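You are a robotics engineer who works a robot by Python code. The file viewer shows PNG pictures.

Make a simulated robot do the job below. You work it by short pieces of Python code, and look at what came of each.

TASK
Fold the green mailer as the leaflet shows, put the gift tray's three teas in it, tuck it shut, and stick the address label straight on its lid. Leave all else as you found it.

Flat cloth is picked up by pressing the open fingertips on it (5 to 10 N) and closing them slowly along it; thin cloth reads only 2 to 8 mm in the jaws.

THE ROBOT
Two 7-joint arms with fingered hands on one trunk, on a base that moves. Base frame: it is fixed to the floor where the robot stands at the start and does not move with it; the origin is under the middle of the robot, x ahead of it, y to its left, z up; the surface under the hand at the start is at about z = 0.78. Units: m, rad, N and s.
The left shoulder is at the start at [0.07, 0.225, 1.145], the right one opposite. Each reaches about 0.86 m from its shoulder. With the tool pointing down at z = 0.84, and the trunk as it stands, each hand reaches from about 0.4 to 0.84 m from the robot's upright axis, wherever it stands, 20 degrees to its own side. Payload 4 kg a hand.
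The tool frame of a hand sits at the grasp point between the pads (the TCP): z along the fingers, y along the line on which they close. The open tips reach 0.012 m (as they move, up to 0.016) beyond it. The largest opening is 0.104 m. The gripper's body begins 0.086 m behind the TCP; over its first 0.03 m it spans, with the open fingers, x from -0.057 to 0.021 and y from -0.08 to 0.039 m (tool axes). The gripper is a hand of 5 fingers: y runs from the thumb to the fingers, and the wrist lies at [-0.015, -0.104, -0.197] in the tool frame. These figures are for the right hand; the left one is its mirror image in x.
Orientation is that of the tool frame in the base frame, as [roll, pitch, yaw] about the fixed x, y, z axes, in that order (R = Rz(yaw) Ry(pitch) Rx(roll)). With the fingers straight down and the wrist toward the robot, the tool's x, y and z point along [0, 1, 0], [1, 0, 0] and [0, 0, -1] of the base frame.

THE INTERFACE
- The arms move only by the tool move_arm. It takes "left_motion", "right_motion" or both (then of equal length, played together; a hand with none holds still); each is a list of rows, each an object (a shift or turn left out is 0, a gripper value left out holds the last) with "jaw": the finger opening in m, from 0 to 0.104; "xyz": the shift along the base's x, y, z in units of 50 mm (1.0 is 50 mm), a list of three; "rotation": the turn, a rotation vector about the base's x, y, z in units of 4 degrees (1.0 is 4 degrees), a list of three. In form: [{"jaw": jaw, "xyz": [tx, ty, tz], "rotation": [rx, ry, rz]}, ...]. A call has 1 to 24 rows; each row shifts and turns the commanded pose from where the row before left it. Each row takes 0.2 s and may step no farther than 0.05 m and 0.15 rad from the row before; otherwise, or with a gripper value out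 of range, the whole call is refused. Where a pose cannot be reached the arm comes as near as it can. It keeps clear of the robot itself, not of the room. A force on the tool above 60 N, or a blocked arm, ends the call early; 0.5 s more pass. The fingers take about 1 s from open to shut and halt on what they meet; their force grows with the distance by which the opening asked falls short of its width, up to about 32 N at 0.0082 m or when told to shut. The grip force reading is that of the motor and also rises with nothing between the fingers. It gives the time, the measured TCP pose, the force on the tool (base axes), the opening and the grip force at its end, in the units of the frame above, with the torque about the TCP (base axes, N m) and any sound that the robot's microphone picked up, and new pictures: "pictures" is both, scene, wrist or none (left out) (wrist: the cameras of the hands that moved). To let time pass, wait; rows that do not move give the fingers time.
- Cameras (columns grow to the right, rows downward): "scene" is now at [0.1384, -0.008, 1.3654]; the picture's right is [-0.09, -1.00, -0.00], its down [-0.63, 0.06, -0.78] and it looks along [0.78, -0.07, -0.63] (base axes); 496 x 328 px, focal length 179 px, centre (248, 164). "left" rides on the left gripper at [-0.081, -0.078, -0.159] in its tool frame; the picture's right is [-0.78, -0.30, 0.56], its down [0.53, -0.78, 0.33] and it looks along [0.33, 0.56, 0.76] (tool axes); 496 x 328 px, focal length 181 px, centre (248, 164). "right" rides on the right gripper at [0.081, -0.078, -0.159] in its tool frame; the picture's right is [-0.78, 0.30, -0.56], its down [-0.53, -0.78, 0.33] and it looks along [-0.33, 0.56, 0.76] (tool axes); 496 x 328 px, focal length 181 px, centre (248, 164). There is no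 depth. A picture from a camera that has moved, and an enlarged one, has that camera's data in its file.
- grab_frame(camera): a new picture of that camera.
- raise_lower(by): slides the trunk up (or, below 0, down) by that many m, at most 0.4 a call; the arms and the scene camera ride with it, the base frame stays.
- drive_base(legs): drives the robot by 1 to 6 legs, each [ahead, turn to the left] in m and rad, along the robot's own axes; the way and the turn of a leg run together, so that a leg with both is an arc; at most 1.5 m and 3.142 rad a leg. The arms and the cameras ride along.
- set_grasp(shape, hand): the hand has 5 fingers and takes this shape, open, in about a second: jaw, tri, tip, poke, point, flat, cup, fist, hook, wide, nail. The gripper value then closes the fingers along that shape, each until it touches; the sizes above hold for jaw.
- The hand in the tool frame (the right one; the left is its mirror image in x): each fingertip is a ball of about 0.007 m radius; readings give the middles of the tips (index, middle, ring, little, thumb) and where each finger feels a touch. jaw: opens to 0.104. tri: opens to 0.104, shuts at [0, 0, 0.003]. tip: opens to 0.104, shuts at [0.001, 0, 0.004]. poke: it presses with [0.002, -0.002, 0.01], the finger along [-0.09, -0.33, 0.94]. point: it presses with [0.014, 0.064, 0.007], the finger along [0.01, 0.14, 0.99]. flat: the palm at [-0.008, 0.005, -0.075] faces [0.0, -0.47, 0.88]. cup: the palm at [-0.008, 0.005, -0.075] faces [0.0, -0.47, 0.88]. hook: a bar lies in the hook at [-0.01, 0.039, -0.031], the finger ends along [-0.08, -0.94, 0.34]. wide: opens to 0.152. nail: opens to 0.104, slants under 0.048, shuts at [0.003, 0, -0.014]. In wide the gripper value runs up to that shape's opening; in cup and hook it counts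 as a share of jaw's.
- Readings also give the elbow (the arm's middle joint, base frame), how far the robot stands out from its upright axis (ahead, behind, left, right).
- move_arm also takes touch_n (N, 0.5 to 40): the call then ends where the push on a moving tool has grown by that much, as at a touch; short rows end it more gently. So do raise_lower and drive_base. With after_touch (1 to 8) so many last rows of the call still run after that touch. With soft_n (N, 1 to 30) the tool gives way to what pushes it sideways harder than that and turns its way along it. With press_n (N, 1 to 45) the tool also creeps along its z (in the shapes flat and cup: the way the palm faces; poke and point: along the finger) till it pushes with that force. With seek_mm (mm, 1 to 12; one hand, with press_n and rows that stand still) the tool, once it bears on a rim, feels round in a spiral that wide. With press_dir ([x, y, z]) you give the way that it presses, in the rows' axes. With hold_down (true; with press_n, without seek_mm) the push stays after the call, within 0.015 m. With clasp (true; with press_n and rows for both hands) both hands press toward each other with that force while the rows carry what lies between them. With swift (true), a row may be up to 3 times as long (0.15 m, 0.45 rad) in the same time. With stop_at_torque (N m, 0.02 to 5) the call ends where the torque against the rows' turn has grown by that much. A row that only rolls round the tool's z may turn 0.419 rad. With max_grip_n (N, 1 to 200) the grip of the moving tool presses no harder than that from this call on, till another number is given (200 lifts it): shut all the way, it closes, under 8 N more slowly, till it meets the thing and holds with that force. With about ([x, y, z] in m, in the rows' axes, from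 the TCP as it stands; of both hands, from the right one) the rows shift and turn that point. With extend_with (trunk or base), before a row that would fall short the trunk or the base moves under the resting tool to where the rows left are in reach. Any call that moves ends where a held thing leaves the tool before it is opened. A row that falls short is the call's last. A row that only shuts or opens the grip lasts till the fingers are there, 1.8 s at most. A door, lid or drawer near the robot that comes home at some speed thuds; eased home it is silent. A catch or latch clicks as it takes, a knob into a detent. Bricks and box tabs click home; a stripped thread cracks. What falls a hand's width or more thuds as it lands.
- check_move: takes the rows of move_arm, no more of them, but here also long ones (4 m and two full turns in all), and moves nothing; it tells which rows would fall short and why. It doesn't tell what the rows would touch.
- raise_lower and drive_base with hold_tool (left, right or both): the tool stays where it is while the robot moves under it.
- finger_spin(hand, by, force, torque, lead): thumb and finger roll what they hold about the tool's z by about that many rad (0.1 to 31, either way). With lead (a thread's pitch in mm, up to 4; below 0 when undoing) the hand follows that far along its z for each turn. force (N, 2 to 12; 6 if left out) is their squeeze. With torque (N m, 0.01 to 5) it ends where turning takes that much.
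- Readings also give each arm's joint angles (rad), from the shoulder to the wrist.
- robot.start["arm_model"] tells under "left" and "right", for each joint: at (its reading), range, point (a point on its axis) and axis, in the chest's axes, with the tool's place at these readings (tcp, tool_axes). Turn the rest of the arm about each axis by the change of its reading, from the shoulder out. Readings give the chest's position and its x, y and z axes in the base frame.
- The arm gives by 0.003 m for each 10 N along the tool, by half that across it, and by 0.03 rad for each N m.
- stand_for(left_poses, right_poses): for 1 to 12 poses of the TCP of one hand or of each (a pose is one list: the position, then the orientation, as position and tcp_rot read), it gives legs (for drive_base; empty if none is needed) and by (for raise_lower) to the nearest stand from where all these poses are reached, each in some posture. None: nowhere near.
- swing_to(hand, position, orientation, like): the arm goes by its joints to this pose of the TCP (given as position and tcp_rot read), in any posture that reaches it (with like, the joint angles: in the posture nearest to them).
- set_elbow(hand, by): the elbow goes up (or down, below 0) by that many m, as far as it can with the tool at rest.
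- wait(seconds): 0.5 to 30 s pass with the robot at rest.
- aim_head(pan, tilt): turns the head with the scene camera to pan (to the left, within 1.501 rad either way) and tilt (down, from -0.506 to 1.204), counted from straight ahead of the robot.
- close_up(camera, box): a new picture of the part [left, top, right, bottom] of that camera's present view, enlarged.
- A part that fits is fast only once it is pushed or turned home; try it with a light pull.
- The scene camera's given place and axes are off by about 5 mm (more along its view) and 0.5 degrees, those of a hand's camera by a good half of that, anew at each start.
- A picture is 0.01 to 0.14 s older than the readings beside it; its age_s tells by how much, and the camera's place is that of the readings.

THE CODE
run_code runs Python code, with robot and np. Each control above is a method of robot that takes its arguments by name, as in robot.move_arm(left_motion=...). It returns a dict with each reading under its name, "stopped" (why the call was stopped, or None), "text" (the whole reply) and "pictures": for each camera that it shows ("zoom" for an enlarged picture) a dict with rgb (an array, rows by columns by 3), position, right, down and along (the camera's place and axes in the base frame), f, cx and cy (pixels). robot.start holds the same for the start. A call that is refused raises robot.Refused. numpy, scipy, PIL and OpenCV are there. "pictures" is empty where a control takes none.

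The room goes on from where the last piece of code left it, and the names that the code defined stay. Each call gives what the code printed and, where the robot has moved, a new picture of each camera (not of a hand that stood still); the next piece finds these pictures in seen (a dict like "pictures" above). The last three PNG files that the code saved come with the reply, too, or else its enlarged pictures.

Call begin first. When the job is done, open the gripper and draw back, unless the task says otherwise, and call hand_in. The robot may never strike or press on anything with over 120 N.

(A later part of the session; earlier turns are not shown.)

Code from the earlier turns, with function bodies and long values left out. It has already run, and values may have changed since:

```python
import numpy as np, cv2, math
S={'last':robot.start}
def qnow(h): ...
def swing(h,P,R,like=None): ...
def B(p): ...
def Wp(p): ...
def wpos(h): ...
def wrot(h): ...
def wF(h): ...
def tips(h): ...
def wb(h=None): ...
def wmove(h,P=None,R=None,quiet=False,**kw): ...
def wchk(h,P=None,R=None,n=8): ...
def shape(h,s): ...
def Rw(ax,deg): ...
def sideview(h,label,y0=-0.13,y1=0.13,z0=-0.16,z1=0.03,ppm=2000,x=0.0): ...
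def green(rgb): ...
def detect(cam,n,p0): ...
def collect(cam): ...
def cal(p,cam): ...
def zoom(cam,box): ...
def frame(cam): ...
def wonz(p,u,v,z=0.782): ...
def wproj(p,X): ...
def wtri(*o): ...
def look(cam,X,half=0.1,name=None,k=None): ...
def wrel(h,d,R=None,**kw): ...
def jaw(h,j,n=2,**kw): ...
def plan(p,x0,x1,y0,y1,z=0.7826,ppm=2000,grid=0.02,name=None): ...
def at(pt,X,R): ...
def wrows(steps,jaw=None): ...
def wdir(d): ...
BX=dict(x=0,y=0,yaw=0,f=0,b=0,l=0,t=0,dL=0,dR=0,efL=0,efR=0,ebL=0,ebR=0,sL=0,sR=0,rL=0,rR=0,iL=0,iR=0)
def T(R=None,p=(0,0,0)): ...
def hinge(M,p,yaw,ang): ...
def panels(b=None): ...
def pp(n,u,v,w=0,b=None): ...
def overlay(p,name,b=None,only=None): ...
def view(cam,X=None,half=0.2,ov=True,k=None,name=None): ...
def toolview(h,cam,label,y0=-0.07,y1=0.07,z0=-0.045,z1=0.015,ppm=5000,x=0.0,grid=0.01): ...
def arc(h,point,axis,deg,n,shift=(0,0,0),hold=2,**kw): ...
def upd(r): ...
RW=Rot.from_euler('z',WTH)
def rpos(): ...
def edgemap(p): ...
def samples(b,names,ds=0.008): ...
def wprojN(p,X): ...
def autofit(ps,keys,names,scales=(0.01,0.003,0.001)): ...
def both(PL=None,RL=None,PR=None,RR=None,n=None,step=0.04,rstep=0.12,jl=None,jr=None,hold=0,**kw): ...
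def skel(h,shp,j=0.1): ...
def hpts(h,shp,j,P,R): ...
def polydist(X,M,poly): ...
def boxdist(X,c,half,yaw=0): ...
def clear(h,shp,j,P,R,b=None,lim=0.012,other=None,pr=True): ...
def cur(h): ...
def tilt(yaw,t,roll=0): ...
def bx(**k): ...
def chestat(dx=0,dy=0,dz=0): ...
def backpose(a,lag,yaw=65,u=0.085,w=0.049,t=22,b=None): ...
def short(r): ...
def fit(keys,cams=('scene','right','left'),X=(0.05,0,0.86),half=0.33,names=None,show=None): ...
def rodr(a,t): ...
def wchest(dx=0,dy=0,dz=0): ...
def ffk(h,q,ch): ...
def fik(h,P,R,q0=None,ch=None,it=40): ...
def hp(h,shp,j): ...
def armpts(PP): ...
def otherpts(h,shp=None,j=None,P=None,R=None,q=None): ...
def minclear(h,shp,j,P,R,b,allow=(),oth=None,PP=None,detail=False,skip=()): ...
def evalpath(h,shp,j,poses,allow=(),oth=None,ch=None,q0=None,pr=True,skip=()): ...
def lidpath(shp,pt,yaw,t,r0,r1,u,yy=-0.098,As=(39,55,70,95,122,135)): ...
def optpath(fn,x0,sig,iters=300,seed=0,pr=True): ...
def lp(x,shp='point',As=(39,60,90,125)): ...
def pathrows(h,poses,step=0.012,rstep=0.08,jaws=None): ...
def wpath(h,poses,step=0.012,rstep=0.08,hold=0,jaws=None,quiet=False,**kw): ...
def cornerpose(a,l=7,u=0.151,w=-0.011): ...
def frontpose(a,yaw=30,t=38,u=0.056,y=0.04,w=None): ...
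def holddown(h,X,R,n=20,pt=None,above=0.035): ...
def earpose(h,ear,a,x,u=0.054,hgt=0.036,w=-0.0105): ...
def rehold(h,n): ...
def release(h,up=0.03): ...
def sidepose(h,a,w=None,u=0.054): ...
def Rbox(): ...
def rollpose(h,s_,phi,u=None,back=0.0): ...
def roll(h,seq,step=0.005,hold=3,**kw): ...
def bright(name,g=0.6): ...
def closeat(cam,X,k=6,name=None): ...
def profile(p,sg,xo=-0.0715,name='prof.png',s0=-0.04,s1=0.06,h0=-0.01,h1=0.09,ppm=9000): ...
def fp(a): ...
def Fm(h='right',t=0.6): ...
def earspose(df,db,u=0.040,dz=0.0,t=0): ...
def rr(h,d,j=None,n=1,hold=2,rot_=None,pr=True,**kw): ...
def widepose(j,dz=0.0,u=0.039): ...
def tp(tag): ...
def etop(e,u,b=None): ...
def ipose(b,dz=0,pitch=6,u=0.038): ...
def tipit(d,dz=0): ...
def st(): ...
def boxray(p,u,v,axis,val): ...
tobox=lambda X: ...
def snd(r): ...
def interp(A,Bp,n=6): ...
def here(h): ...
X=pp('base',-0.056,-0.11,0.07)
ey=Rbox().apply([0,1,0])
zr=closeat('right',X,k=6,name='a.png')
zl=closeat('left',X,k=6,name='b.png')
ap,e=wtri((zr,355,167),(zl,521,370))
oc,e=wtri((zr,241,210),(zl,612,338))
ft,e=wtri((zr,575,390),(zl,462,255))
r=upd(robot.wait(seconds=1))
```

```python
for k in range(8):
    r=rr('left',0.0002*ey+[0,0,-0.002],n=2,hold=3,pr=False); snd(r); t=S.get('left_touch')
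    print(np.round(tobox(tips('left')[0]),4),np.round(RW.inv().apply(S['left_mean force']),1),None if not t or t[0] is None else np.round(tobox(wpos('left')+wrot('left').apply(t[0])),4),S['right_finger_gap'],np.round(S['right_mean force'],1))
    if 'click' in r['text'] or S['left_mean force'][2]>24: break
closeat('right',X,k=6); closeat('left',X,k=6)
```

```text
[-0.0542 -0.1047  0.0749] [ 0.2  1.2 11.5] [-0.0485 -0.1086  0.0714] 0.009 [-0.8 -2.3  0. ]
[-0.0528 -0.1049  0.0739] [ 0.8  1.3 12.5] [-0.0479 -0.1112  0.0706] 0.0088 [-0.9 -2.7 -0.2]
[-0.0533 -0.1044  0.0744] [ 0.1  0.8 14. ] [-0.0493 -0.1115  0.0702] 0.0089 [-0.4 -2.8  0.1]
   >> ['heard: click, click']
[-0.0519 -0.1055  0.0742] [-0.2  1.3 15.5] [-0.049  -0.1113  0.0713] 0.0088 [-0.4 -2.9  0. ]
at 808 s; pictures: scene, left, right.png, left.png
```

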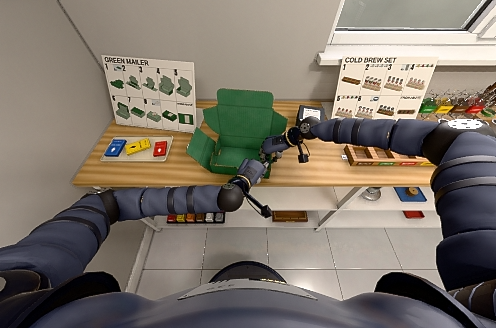

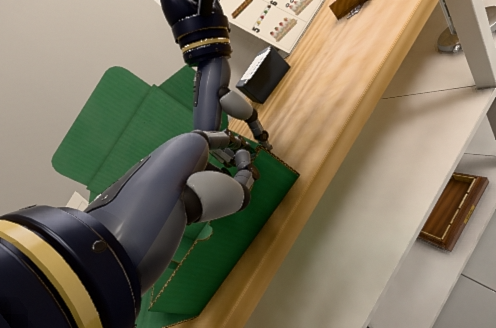

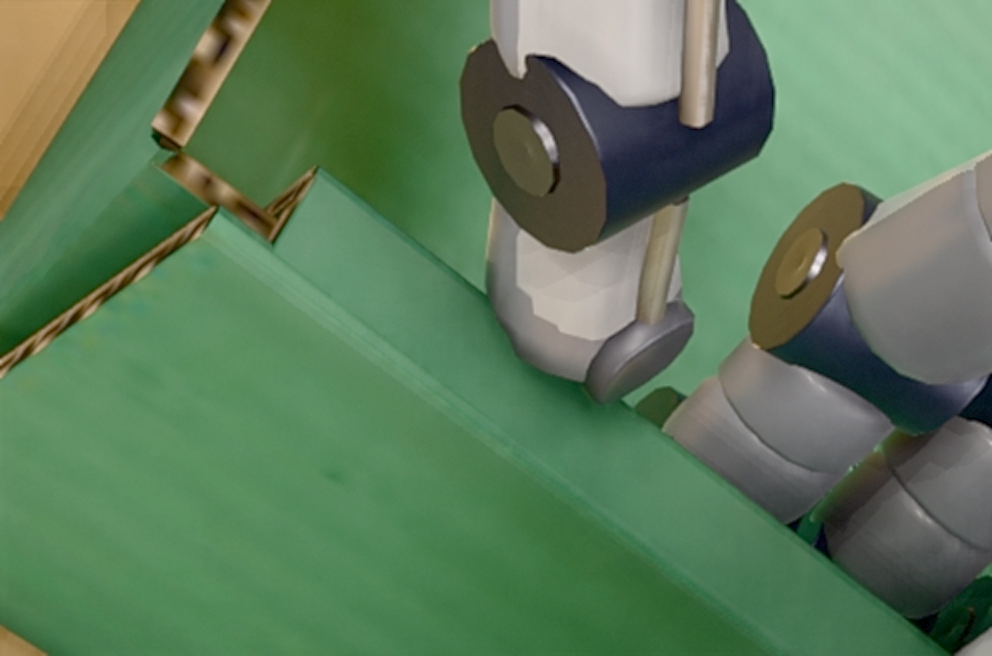

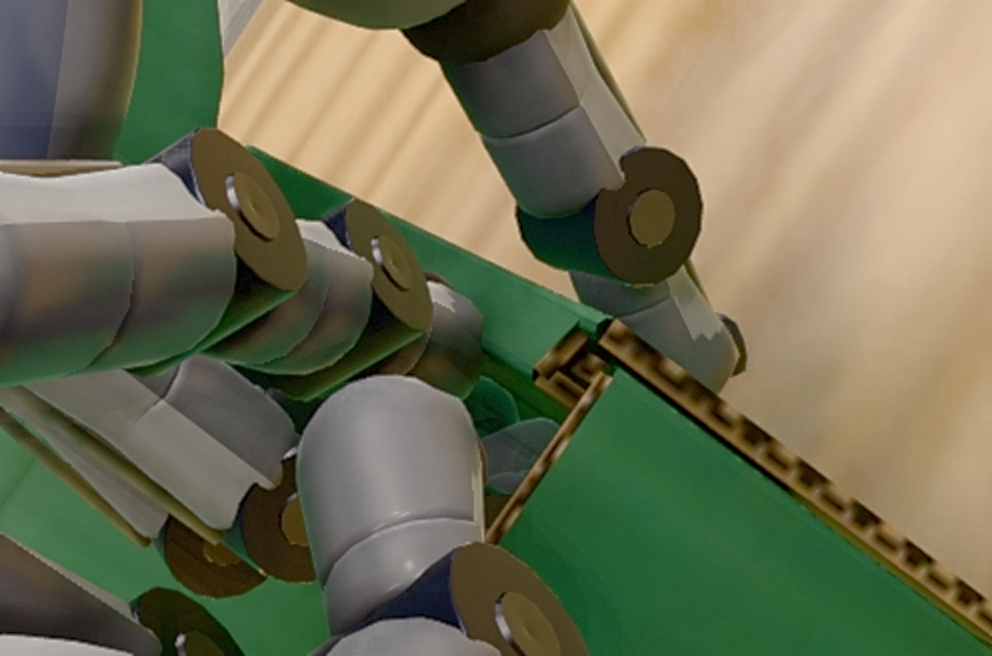

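```python
for k in range(2):
    r=rr('left',0.0001*ey+[0,0,-0.002],n=2,hold=3,pr=False); snd(r); print(S['left_mean force'])
r=rr('left',-0.005*ey+[0,0,0.026],n=6,hold=1); snd(r)
r=rr('left',[-0.04,0.06,0.04],n=3,hold=1); snd(r)
r=rr('right',[0,0,0],j=0.04,n=1,hold=3,pr=False); snd(r); st()
r=rr('right',[0,0,0.03],n=3,hold=0,pr=False); snd(r)
r=rr('right',[-0.03,-0.01,0.04],n=3,hold=2); snd(r)
BX.update(rR=88,iR=92)
fit(['x','y','yaw','f','b','l','dR','sL','sR'],show=['scene'])
view('left',pp('base',0,-0.108,0.02),half=0.1,ov=False); bright('left.png',0.7)
```

```text
>> ['heard: click, click']
[0.98, 0.62, 17.33]
[1.28, 0.93, 19.51]
left [-0.0468 -0.0403  0.8463] F [-1.4 -0.3  4.1] gap 0.0961 g 0.1 touch [[-0.0186, 0.0534, 0.0107], None, None, None, None]  
left [-0.0851  0.0209  0.8861] F [ 0.4  0.9 -0.7] gap 0.0961 g 0.1 touch None  
   R [ 0.   0.1 -0.1] gap 0.0382 g 0.0 None
   L [0.1 0.1 0.1] gap 0.0961 g 0.0 None
right [ 0.0105 -0.1017  0.881 ] F [-0.3  0.   0. ] gap 0.0382 g 0.1 touch None  
{'x': 0.0703, 'y': 0.0151, 'yaw': -8.2899, 'f': 83.4789, 'b': 85.3568, 'l': -0.3524, 'dR': 21.3552, 'sL': 54.2922, 'sR': 100.7088} inliers 0.35
at 819 s; pictures: scene, right, left, right.png, scene.png, left.png
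```

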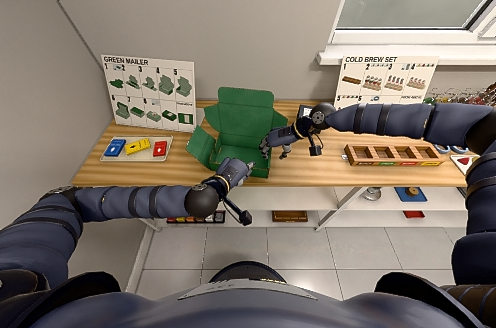

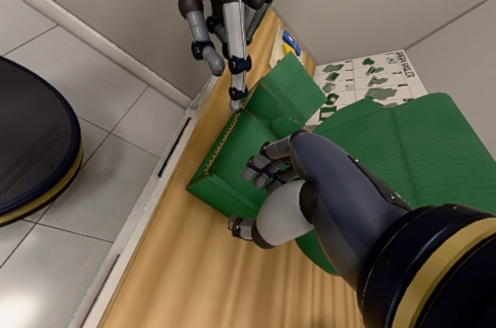

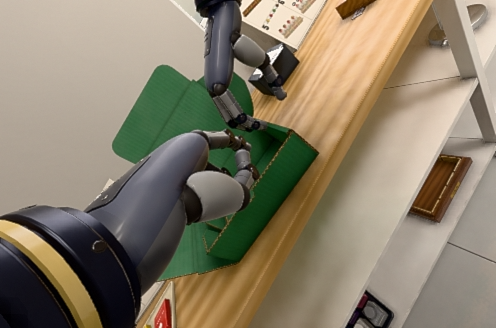

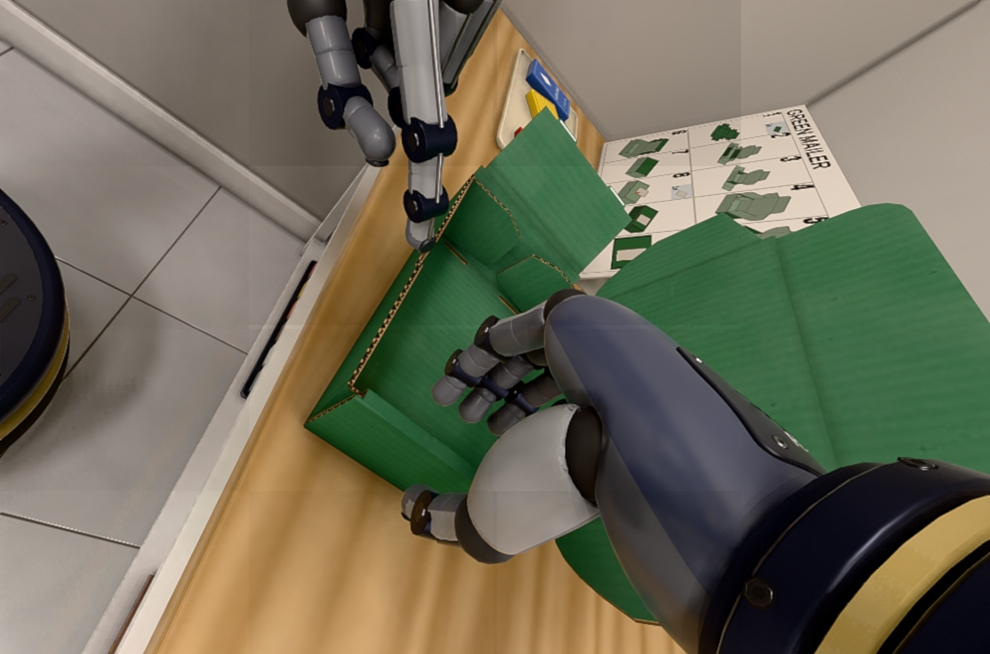

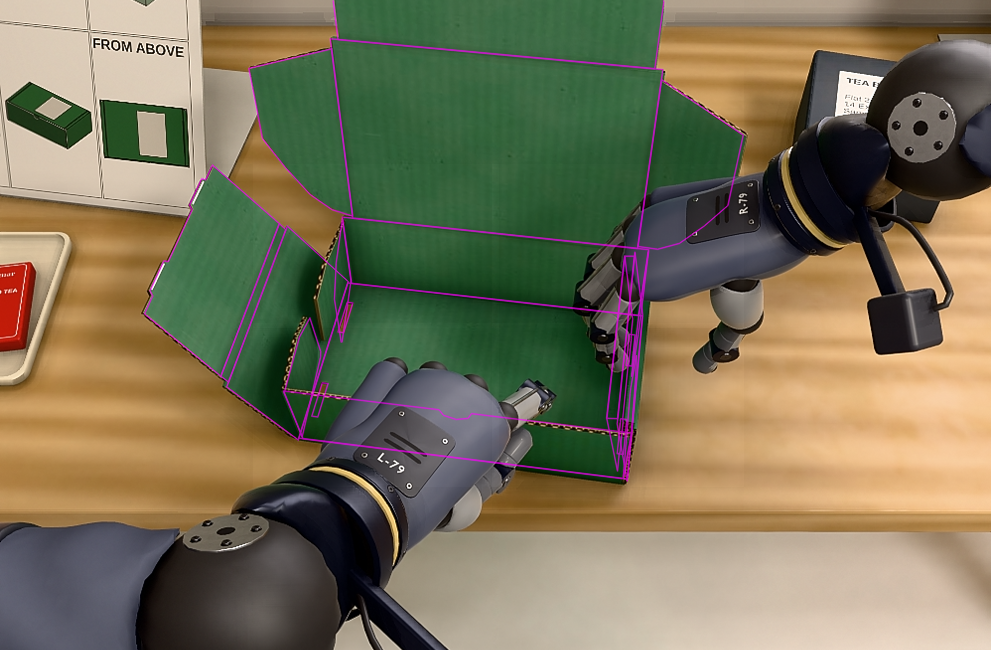

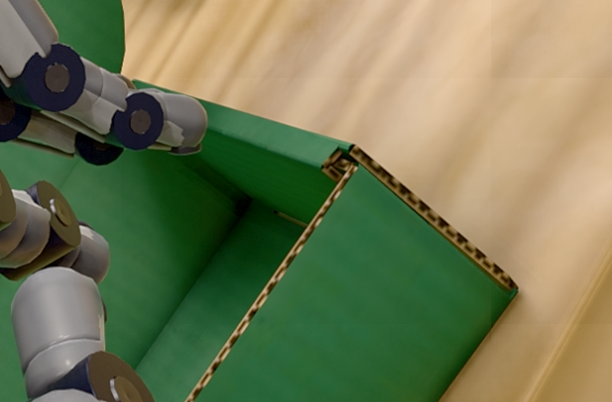

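```python
BX.update(sR=90)
wmove('right',[-0.06,-0.22,0.95],Rbox()*tilt(70,25),step=0.03,quiet=True)
wmove('left',[-0.02,0.06,0.93],tilt(-45,5),step=0.025,quiet=True); rr('left',[0,0,0],hold=2)
fit(['x','y','yaw','f','b','l','dR','sL'],show=['scene'])
view('left',pp('base',0,-0.108,0.02),half=0.1,ov=False); bright('left.png',0.7)
closeat('left',pp('base',0.039,-0.108,0.0),k=12,name='a.png');closeat('left',pp('base',-0.039,-0.108,0.0),k=12,name='b.png')
```

```text
left [-0.0225  0.0599  0.9307] F [ 0.6  0.4 -0.2] gap 0.0961 g 0.1 touch None  
{'x': 0.0705, 'y': 0.0167, 'yaw': -9.3226, 'f': 82.1444, 'b': 86.8382, 'l': -2.189, 'dR': 16.1394, 'sL': 52.8112} inliers 0.38
at 822 s; pictures: scene, right, left, left.png, a.png, b.png
```

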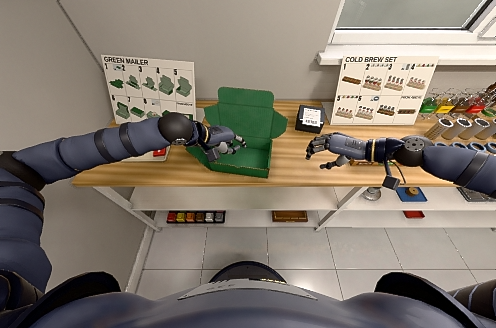

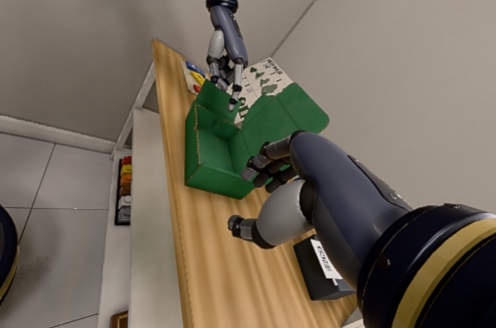

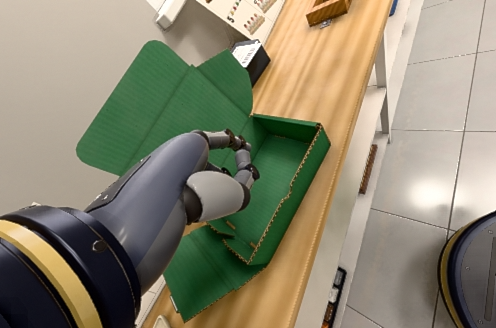

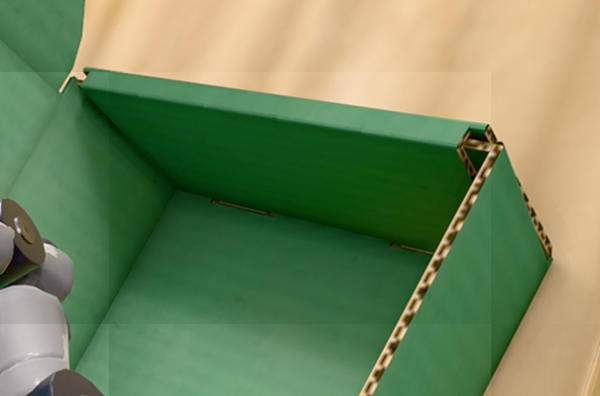

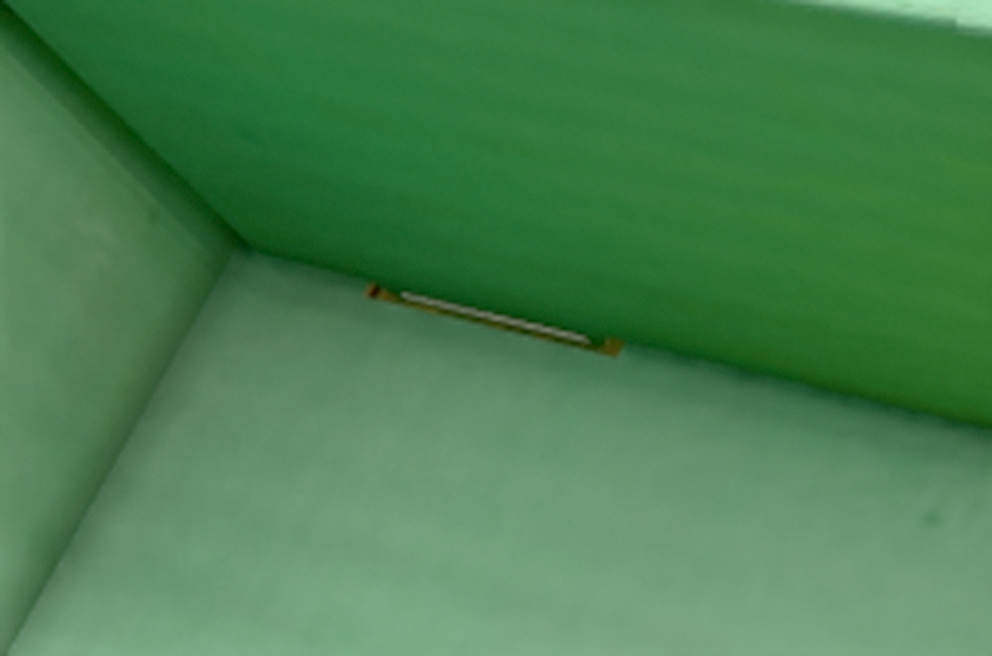

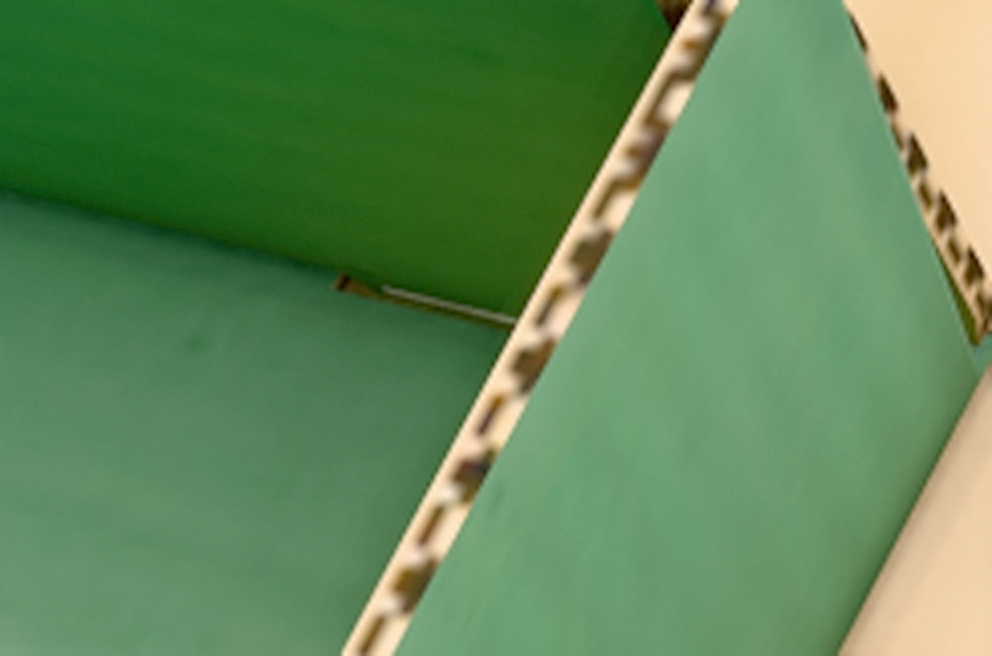

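```python
def wallpose(h,x=-0.02,z=0.04,lean=12,t=0,yaw=90):
    sg=1 if h=='right' else -1
    R=Rbox()*Rw('y',-lean)*tilt(sg*yaw,t); return pp('base',x,-sg*0.1125,z),R,BX
p=wallpose('right'); up=(p[0]+[-0.012,0,0.06],p[1],BX)
wmove('left',[-0.08,0.16,0.96],tilt(-35,15),step=0.03,quiet=True)
evalpath('right','jaw',0.04,interp(here('right'),up,3)+[p],oth=otherpts('left'))
wpath('right',[up],step=0.02,hold=3); wpath('right',[p],step=0.012,hold=2); st()
view('scene',half=0.3,ov=True)
```

```text
[-0.033 -0.177  0.925] q [ 1.49  1.19 -1.83  2.   -1.17  0.41  2.34] e 0.0004 ['index-rR 94', 'index-sR 94', 'little-dR 96', 'index-efR 98']
[-0.006 -0.134  0.904] q [ 1.57  0.95 -1.93  1.9  -1.4   0.44  2.55] e 0.0012 ['index-rR 48', 'index-sR 48', 'index-efR 50', 'index-iR 51']
[ 0.02  -0.091  0.882] q [ 1.39  0.75 -1.69  1.75 -1.64  0.69  2.63] e 0.0013 ['index-rR 26', 'index-iR 26', 'index-efR 29', 'thumb-sR 31']
[ 0.032 -0.091  0.822] q [ 1.28  0.69 -1.7   1.62 -1.66  0.61  2.54] e 0.0002 ['index-iR 15', 'thumb-sR 16', 'index-rR 17', 'index-efR 19']
right P [ 0.0177 -0.0905  0.8837] F [-0.4  0.1  0.2] touch None q [ 1.67  0.68 -2.07  1.76 -1.45  0.46  2.63]
right P [ 0.0334 -0.0911  0.8221] F [ 0.6 -0.9  0.1] touch None q [ 1.52  0.62 -2.06  1.62 -1.44  0.39  2.52]
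   R [ 0.2  0.3 -0.3] gap 0.0382 g 0.0 None
   L [0.4 0.1 0.1] gap 0.0961 g 0.1 None
at 829 s; pictures: scene, right, left, scene.png
```

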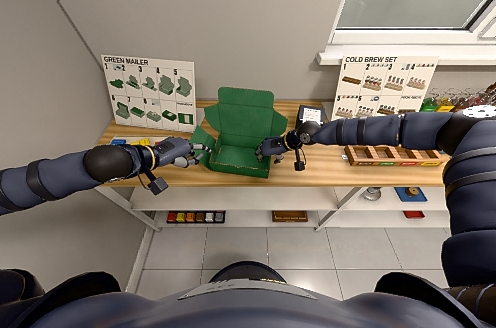

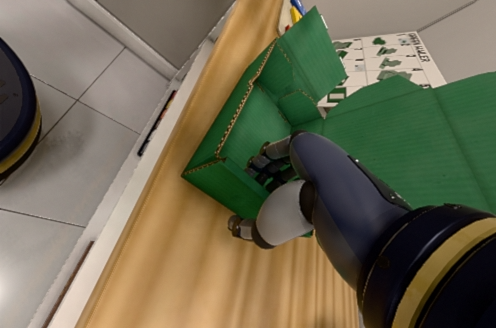

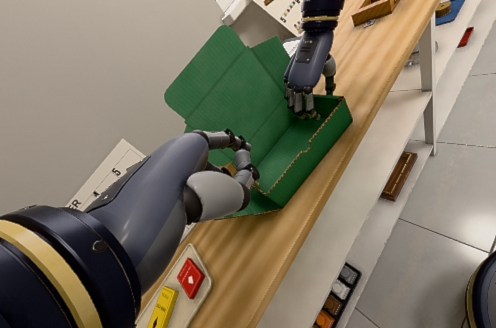

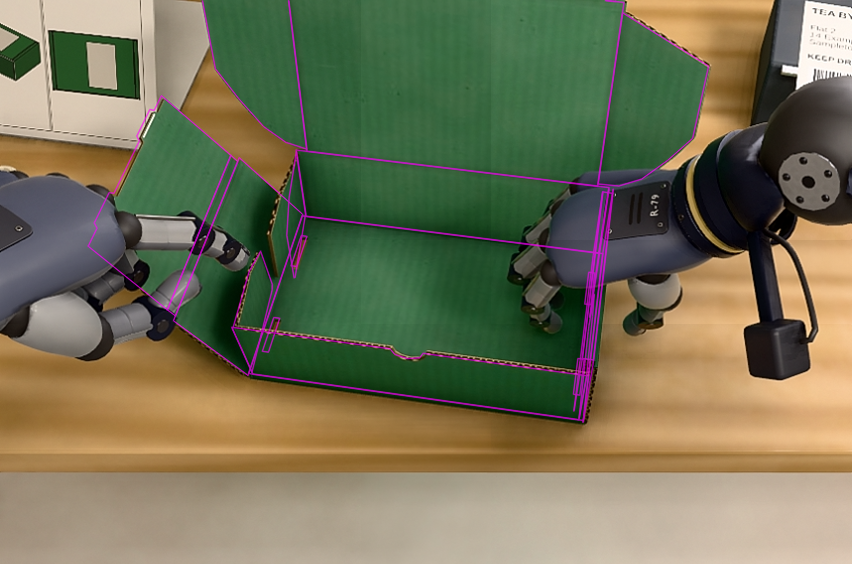

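```python
r=rr('right',[0,0,0],j=0.0,n=1,hold=5,pr=False,max_grip_n=10); snd(r); st()
r=rr('right',[0.002,-0.021,0],rot_=[0,0,9.3],n=6,hold=3); snd(r); st(); print(np.round(qnow('right'),2))
BX.update(x=0.055,y=-0.004,yaw=0)
fit(['x','y','yaw'],show=[]); fit(['x','y','yaw','f','b','l','dR','sL'],show=['scene'])
```

```text
R [-0.  -0.   0.4] gap 0.0034 g 9.7 [[0.0063, 0.0051, 0.0042], [-0.0102, 0.0027, 0.0037], [-0.0277, 0.001, 0.0004], None, [-0.0004, -0.0047, 0.0036]]
   L [ 0.1 -0.2 -0. ] gap 0.0961 g 0.2 None
right [ 0.0354 -0.113   0.824 ] F [ 0.4  0.1 -1.2] gap 0.0028 g 9.9 touch [[0.0066, 0.0056, 0.0042], [-0.01, 0.003, 0.0041], [-0.0258, -0.0007, 0.0001], None, [-0.0003, -0.0049, 0.0031]]  
   R [-0.3  0.1 -0.4] gap 0.0028 g 9.9 [[0.0066, 0.0056, 0.0042], [-0.01, 0.003, 0.0041], [-0.0258, -0.0007, 0.0001], None, [-0.0003, -0.0049, 0.0031]]
   L [0.2 0.2 0.2] gap 0.0961 g 0.1 None
[ 1.43  0.69 -1.91  1.55 -1.22  0.56  2.09]
{'x': 0.0764, 'y': -0.009, 'yaw': -11.5894} inliers 0.29
{'x': 0.0765, 'y': -0.0088, 'yaw': -11.5219, 'f': 82.128, 'b': 86.9464, 'l': -1.3487, 'dR': 20.1544, 'sL': 53.2685} inliers 0.32
at 833 s; pictures: scene, right, right.png, left.png, scene.png
```

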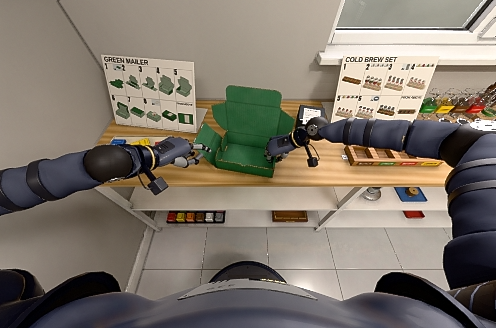

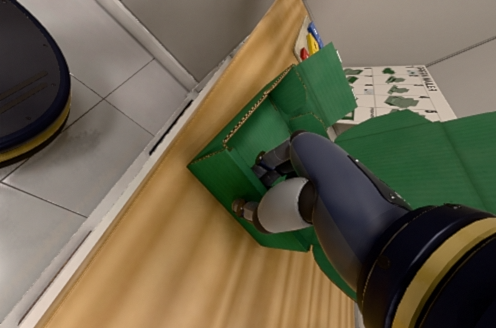

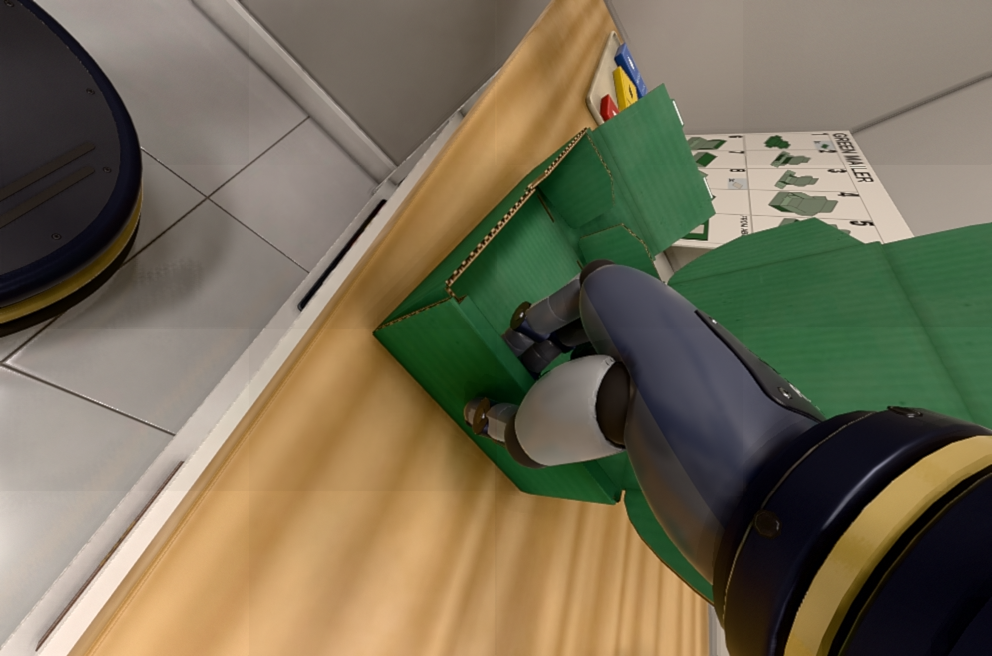

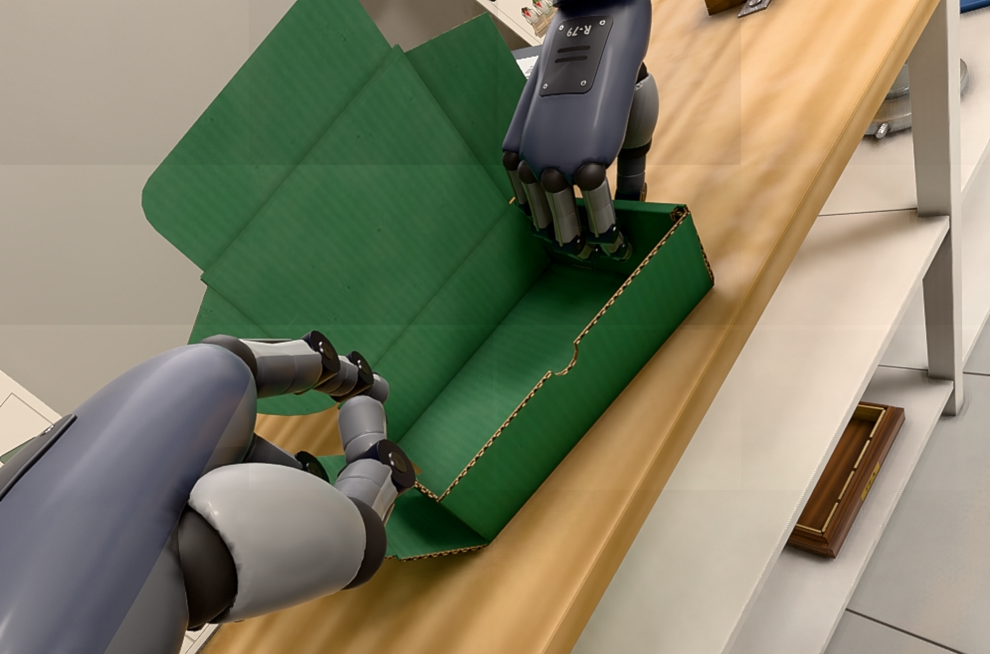

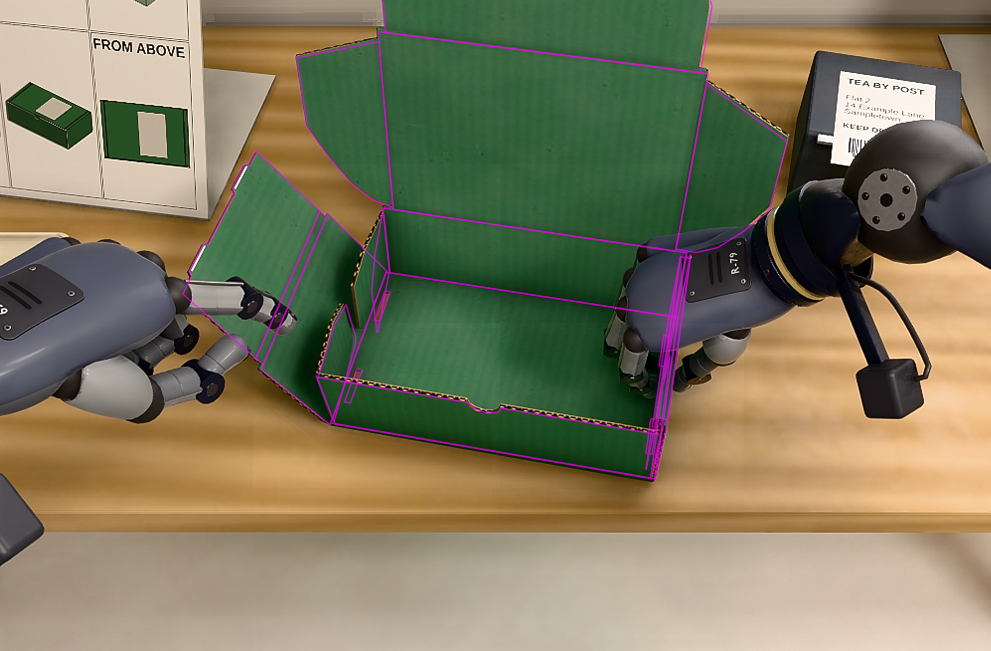

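```python
print(wchk('right',wpos('right'),Rw('z',12)*wrot('right')))
r=rr('right',[-0.002,0.004,-0.001],rot_=[0,0,12],n=6,hold=3); snd(r); print(np.round(qnow('right'),2))
BX.update(x=0.053,y=0.002,yaw=0)
fit(['x','y','yaw'],show=[]); fit(['x','y','yaw','f','b','l','dR','sL'],show=['scene'])
```

```text
every row is in reach
True
right [ 0.0339 -0.1083  0.8221] F [ 0.9 -0.7  0.2] gap 0.0029 g 10.1 touch [[0.0076, 0.0076, 0.0046], [-0.0106, 0.0025, 0.0039], [-0.0259, -0.0018, -0.0008], None, [-0.0001, -0.0046, 0.0028]]  
[ 1.36  0.66 -1.8   1.45 -1.09  0.74  1.77]
{'x': 0.061, 'y': 0.0001, 'yaw': -4.283} inliers 0.34
{'x': 0.0603, 'y': 0.0, 'yaw': -4.2254, 'f': 82.3929, 'b': 85.6887, 'l': -0.07, 'dR': 18.8174, 'sL': 53.7579} inliers 0.36
at 835 s; pictures: scene, right, right.png, left.png, scene.png
```

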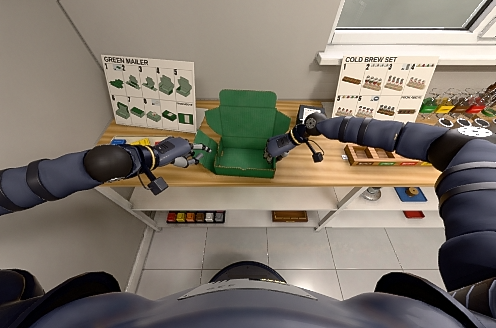

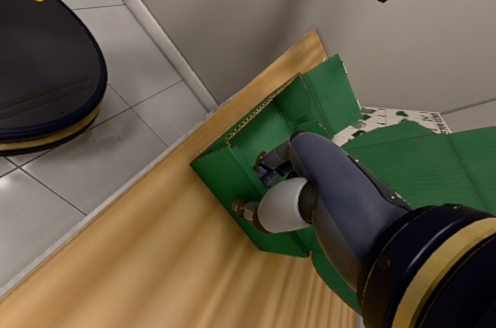

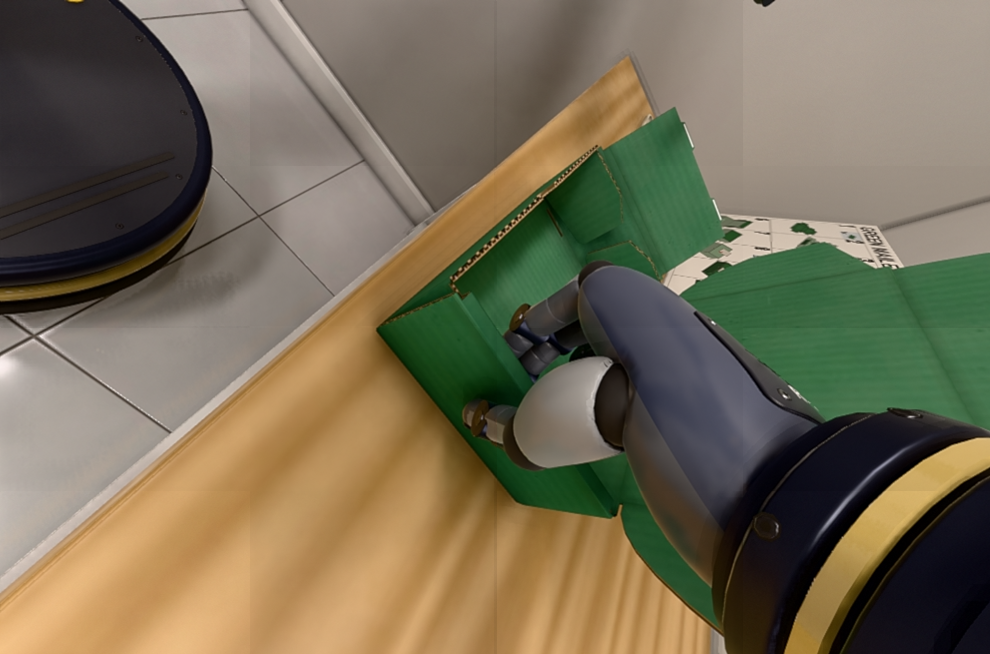

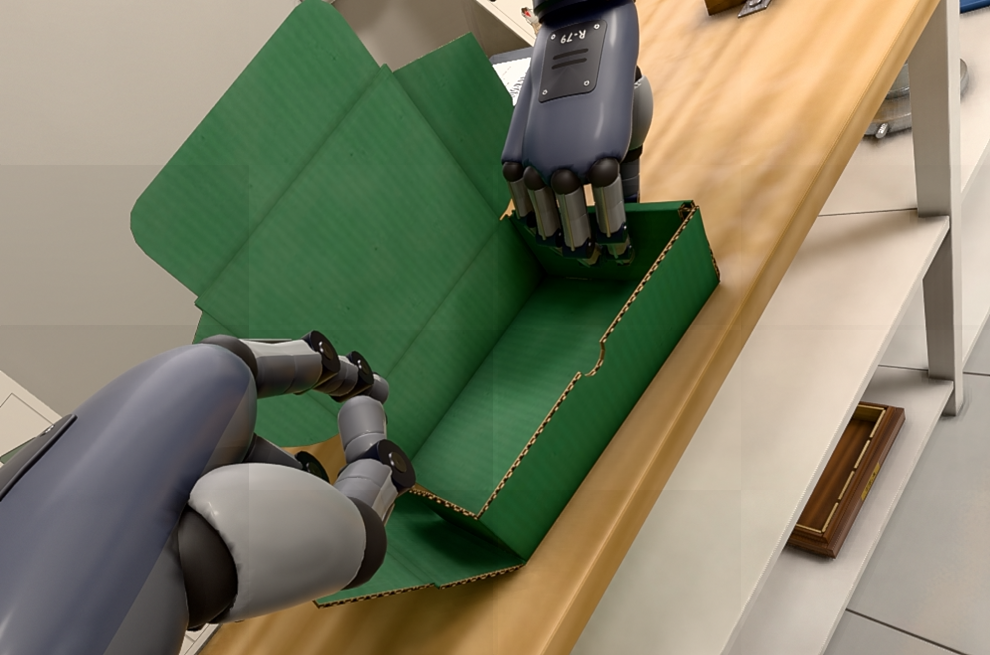

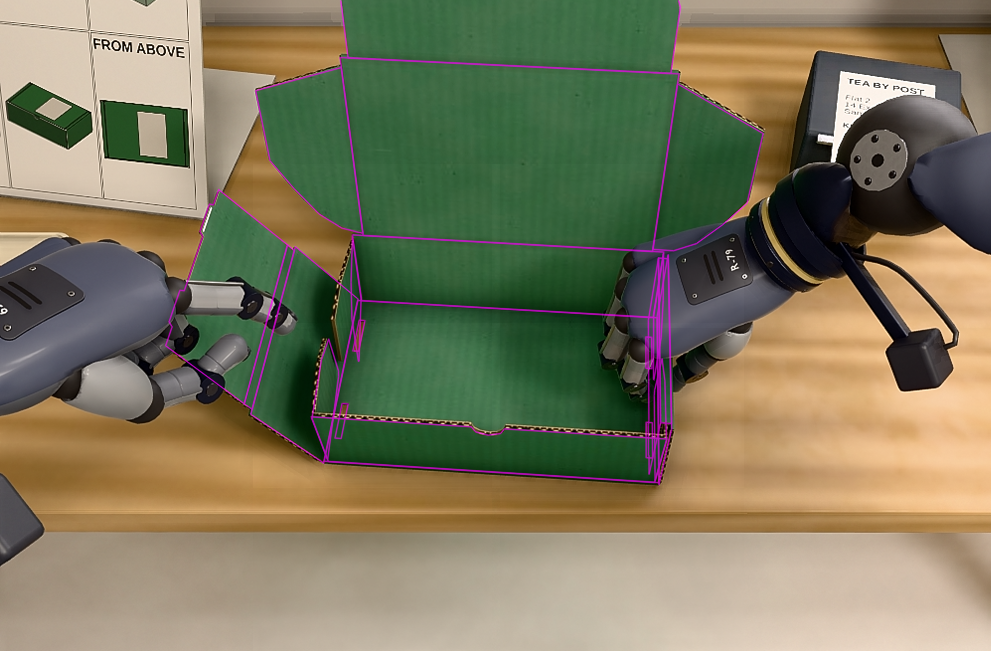

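```python
r=rr('right',[0,0,0],j=0.045,n=1,hold=3,pr=False); r=rr('right',[-0.012,0,0.07],n=4,hold=0)
wmove('right',[-0.09,-0.2,0.96],tilt(60,10),step=0.03)
Rh=Rbox()*tilt(25,0); Ph=pp('base',-0.005,-0.045,0.0105)
print(evalpath('right','jaw',0.07,[(Ph+[0,0,0.12],Rh,BX),(Ph,Rh,BX)],q0=[0.85,0.51,-1.23,1.64,0.55,-1.03,0.7],allow=[('thumb','base'),('index','base'),('middle','base'),('ring','base')]))
print(evalpath('right','jaw',0.07,[(Ph+[0,0,0.12],Rh,BX),(Ph,Rh,BX)],allow=[('thumb','base'),('index','base'),('middle','base'),('ring','base')]))
```

```text
right [ 0.0232 -0.1093  0.8925] F [-0.4  0.5 -0.1] gap 0.0434 g 0.1 touch None  
right Wp [-0.0928 -0.2003  0.9595] y [0.49 0.85 0.18] z [ 0.09  0.16 -0.98] F [ 0.1 -0.3 -0.2] gap 0.0434 g 0.0 jaw q [ 1.76  1.35 -2.    2.23 -1.46  0.54  2.83]
t 840.3 stopped: None []
[ 0.052 -0.044  0.912] q [ 1.03  0.48 -1.15  1.77  0.67 -1.33  0.78] e 0.0000 ['little-l 26', 'little-t 39', 'little-dR 44', 'ring-b 65']
[ 0.052 -0.044  0.792] q [ 0.83  0.44 -1.21  1.6   0.48 -1.09  0.77] e 0.0000 ['middle-table 1', 'little-b 17', 'little-base 20', 'little-l 21']
0.0014999999999999692
[ 0.052 -0.044  0.912] q [ 0.5  -0.09 -0.29  1.78 -2.83  1.62  2.97] e 0.0758 ['little-l 26', 'little-t 39', 'little-dR 44', 'ring-b 65']
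[ 0.052 -0.044  0.792] q [ 0.34 -0.07 -0.29  1.6  -2.83  1.29  2.97] e 0.0676 ['middle-table 1', 'little-b 17', 'little-base 20', 'little-l 21']
-0.7277570010722357
at 840 s; pictures: scene, right
```

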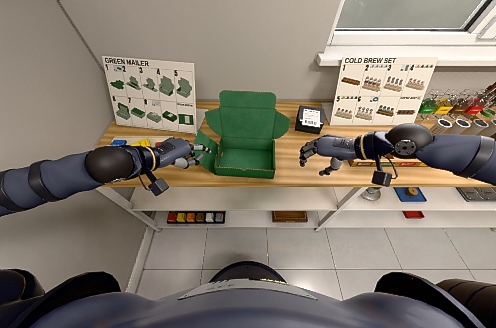

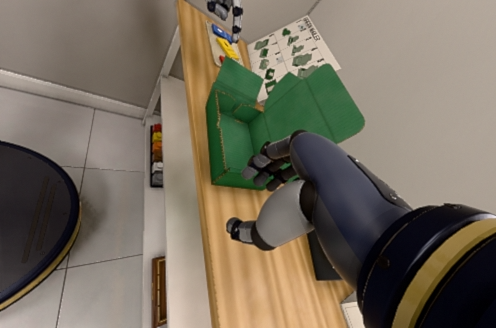

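```python
wmove('right',[-0.09,-0.29,1.0],tilt(62,14),step=0.03,quiet=True)
swing('right',B([-0.08,-0.28,1.0]),RW*tilt(40,5),like=[1.0,1.0,-1.0,2.1,1.1,-1.2,0.4])
fit(['x','y','yaw'],cams=('scene','left'),show=[])
Rh=Rbox()*tilt(25,0); Ph=pp('base',-0.008,-0.045,0.0105)
jaw('right',0.07,2)
a=(Ph+[-0.04,-0.02,0.13],Rh,BX); b_=(Ph+[0,0,0.07],Rh,BX)
w=evalpath('right','jaw',0.07,interp(here('right'),a,3)+[b_],oth=otherpts('left'))
if w>0.005:
    wpath('right',[a,b_],step=0.025,hold=3); wpath('right',[(Ph+[0,0,0.003],Rh)],step=0.012,hold=2); rehold('right',18); st()
```

```text
right p [ 0.3498 -0.3031  0.9967] rpy [175.1  -0.2 111.8] F [-0.7, 0.1, -0.6] gap 0.0434 g 0.0 elb [-0.0489, -0.4658, 1.1809]
t 845.5 stopped: None
[ 1.281  1.52  -1.274  2.244  1.546 -0.855  0.03 ]
{'x': 0.0576, 'y': -0.0014, 'yaw': -3.1072} inliers 0.29
[-0.051 -0.207  0.974] q [ 1.27  1.23 -1.31  2.25  1.17 -0.98  0.5 ] e 0.0001 ['ring-dR 117', 'index-rR 131', 'index-sR 132', 'index-efR 135']
[-0.022 -0.137  0.948] q [ 1.27  0.93 -1.36  2.16  0.93 -1.14  0.81] e 0.0000 ['little-dR 76', 'index-rR 88', 'middle-sR 88', 'index-iR 88']
[ 0.007 -0.066  0.922] q [ 1.26  0.64 -1.41  1.98  0.8  -1.26  1.  ] e 0.0000 ['thumb-f 63', 'thumb-rR 67', 'thumb-iR 67', 'little-l 68']
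[ 0.047 -0.046  0.862] q [ 1.17  0.53 -1.44  1.75  0.71 -1.13  0.94] e 0.0002 ['little-l 25', 'thumb-f 31', 'ring-b 32', 'thumb-iR 39']
right P [ 0.0466 -0.0471  0.8632] F [-0.1  0.5 -0.8] touch None q [ 1.15  0.53 -1.44  1.75  0.7  -1.12  0.94]
right P [ 0.0479 -0.0465  0.7948] F [ 0.  -0.4  0.1] touch [None, [-0.0068, 0.0414, 0.012], None, None, None] q [ 1.04  0.5  -1.49  1.64  0.58 -1.    0.96]
right hold [ 0.0863 -0.0233  0.7899] [-1.4264 -1.7365 17.5   ]
   R [-0.6 -1.8 15.5] gap 0.0707 g 8.4 [[0.0085, 0.0447, 0.012], [-0.0085, 0.0416, 0.0108], None, None, [0.0035, -0.0483, 0.0111]]
   L [ 0.  -0.1 -0.3] gap 0.0961 g 0.1 None
at 854 s; pictures: scene, right, scene.png, left.png
```

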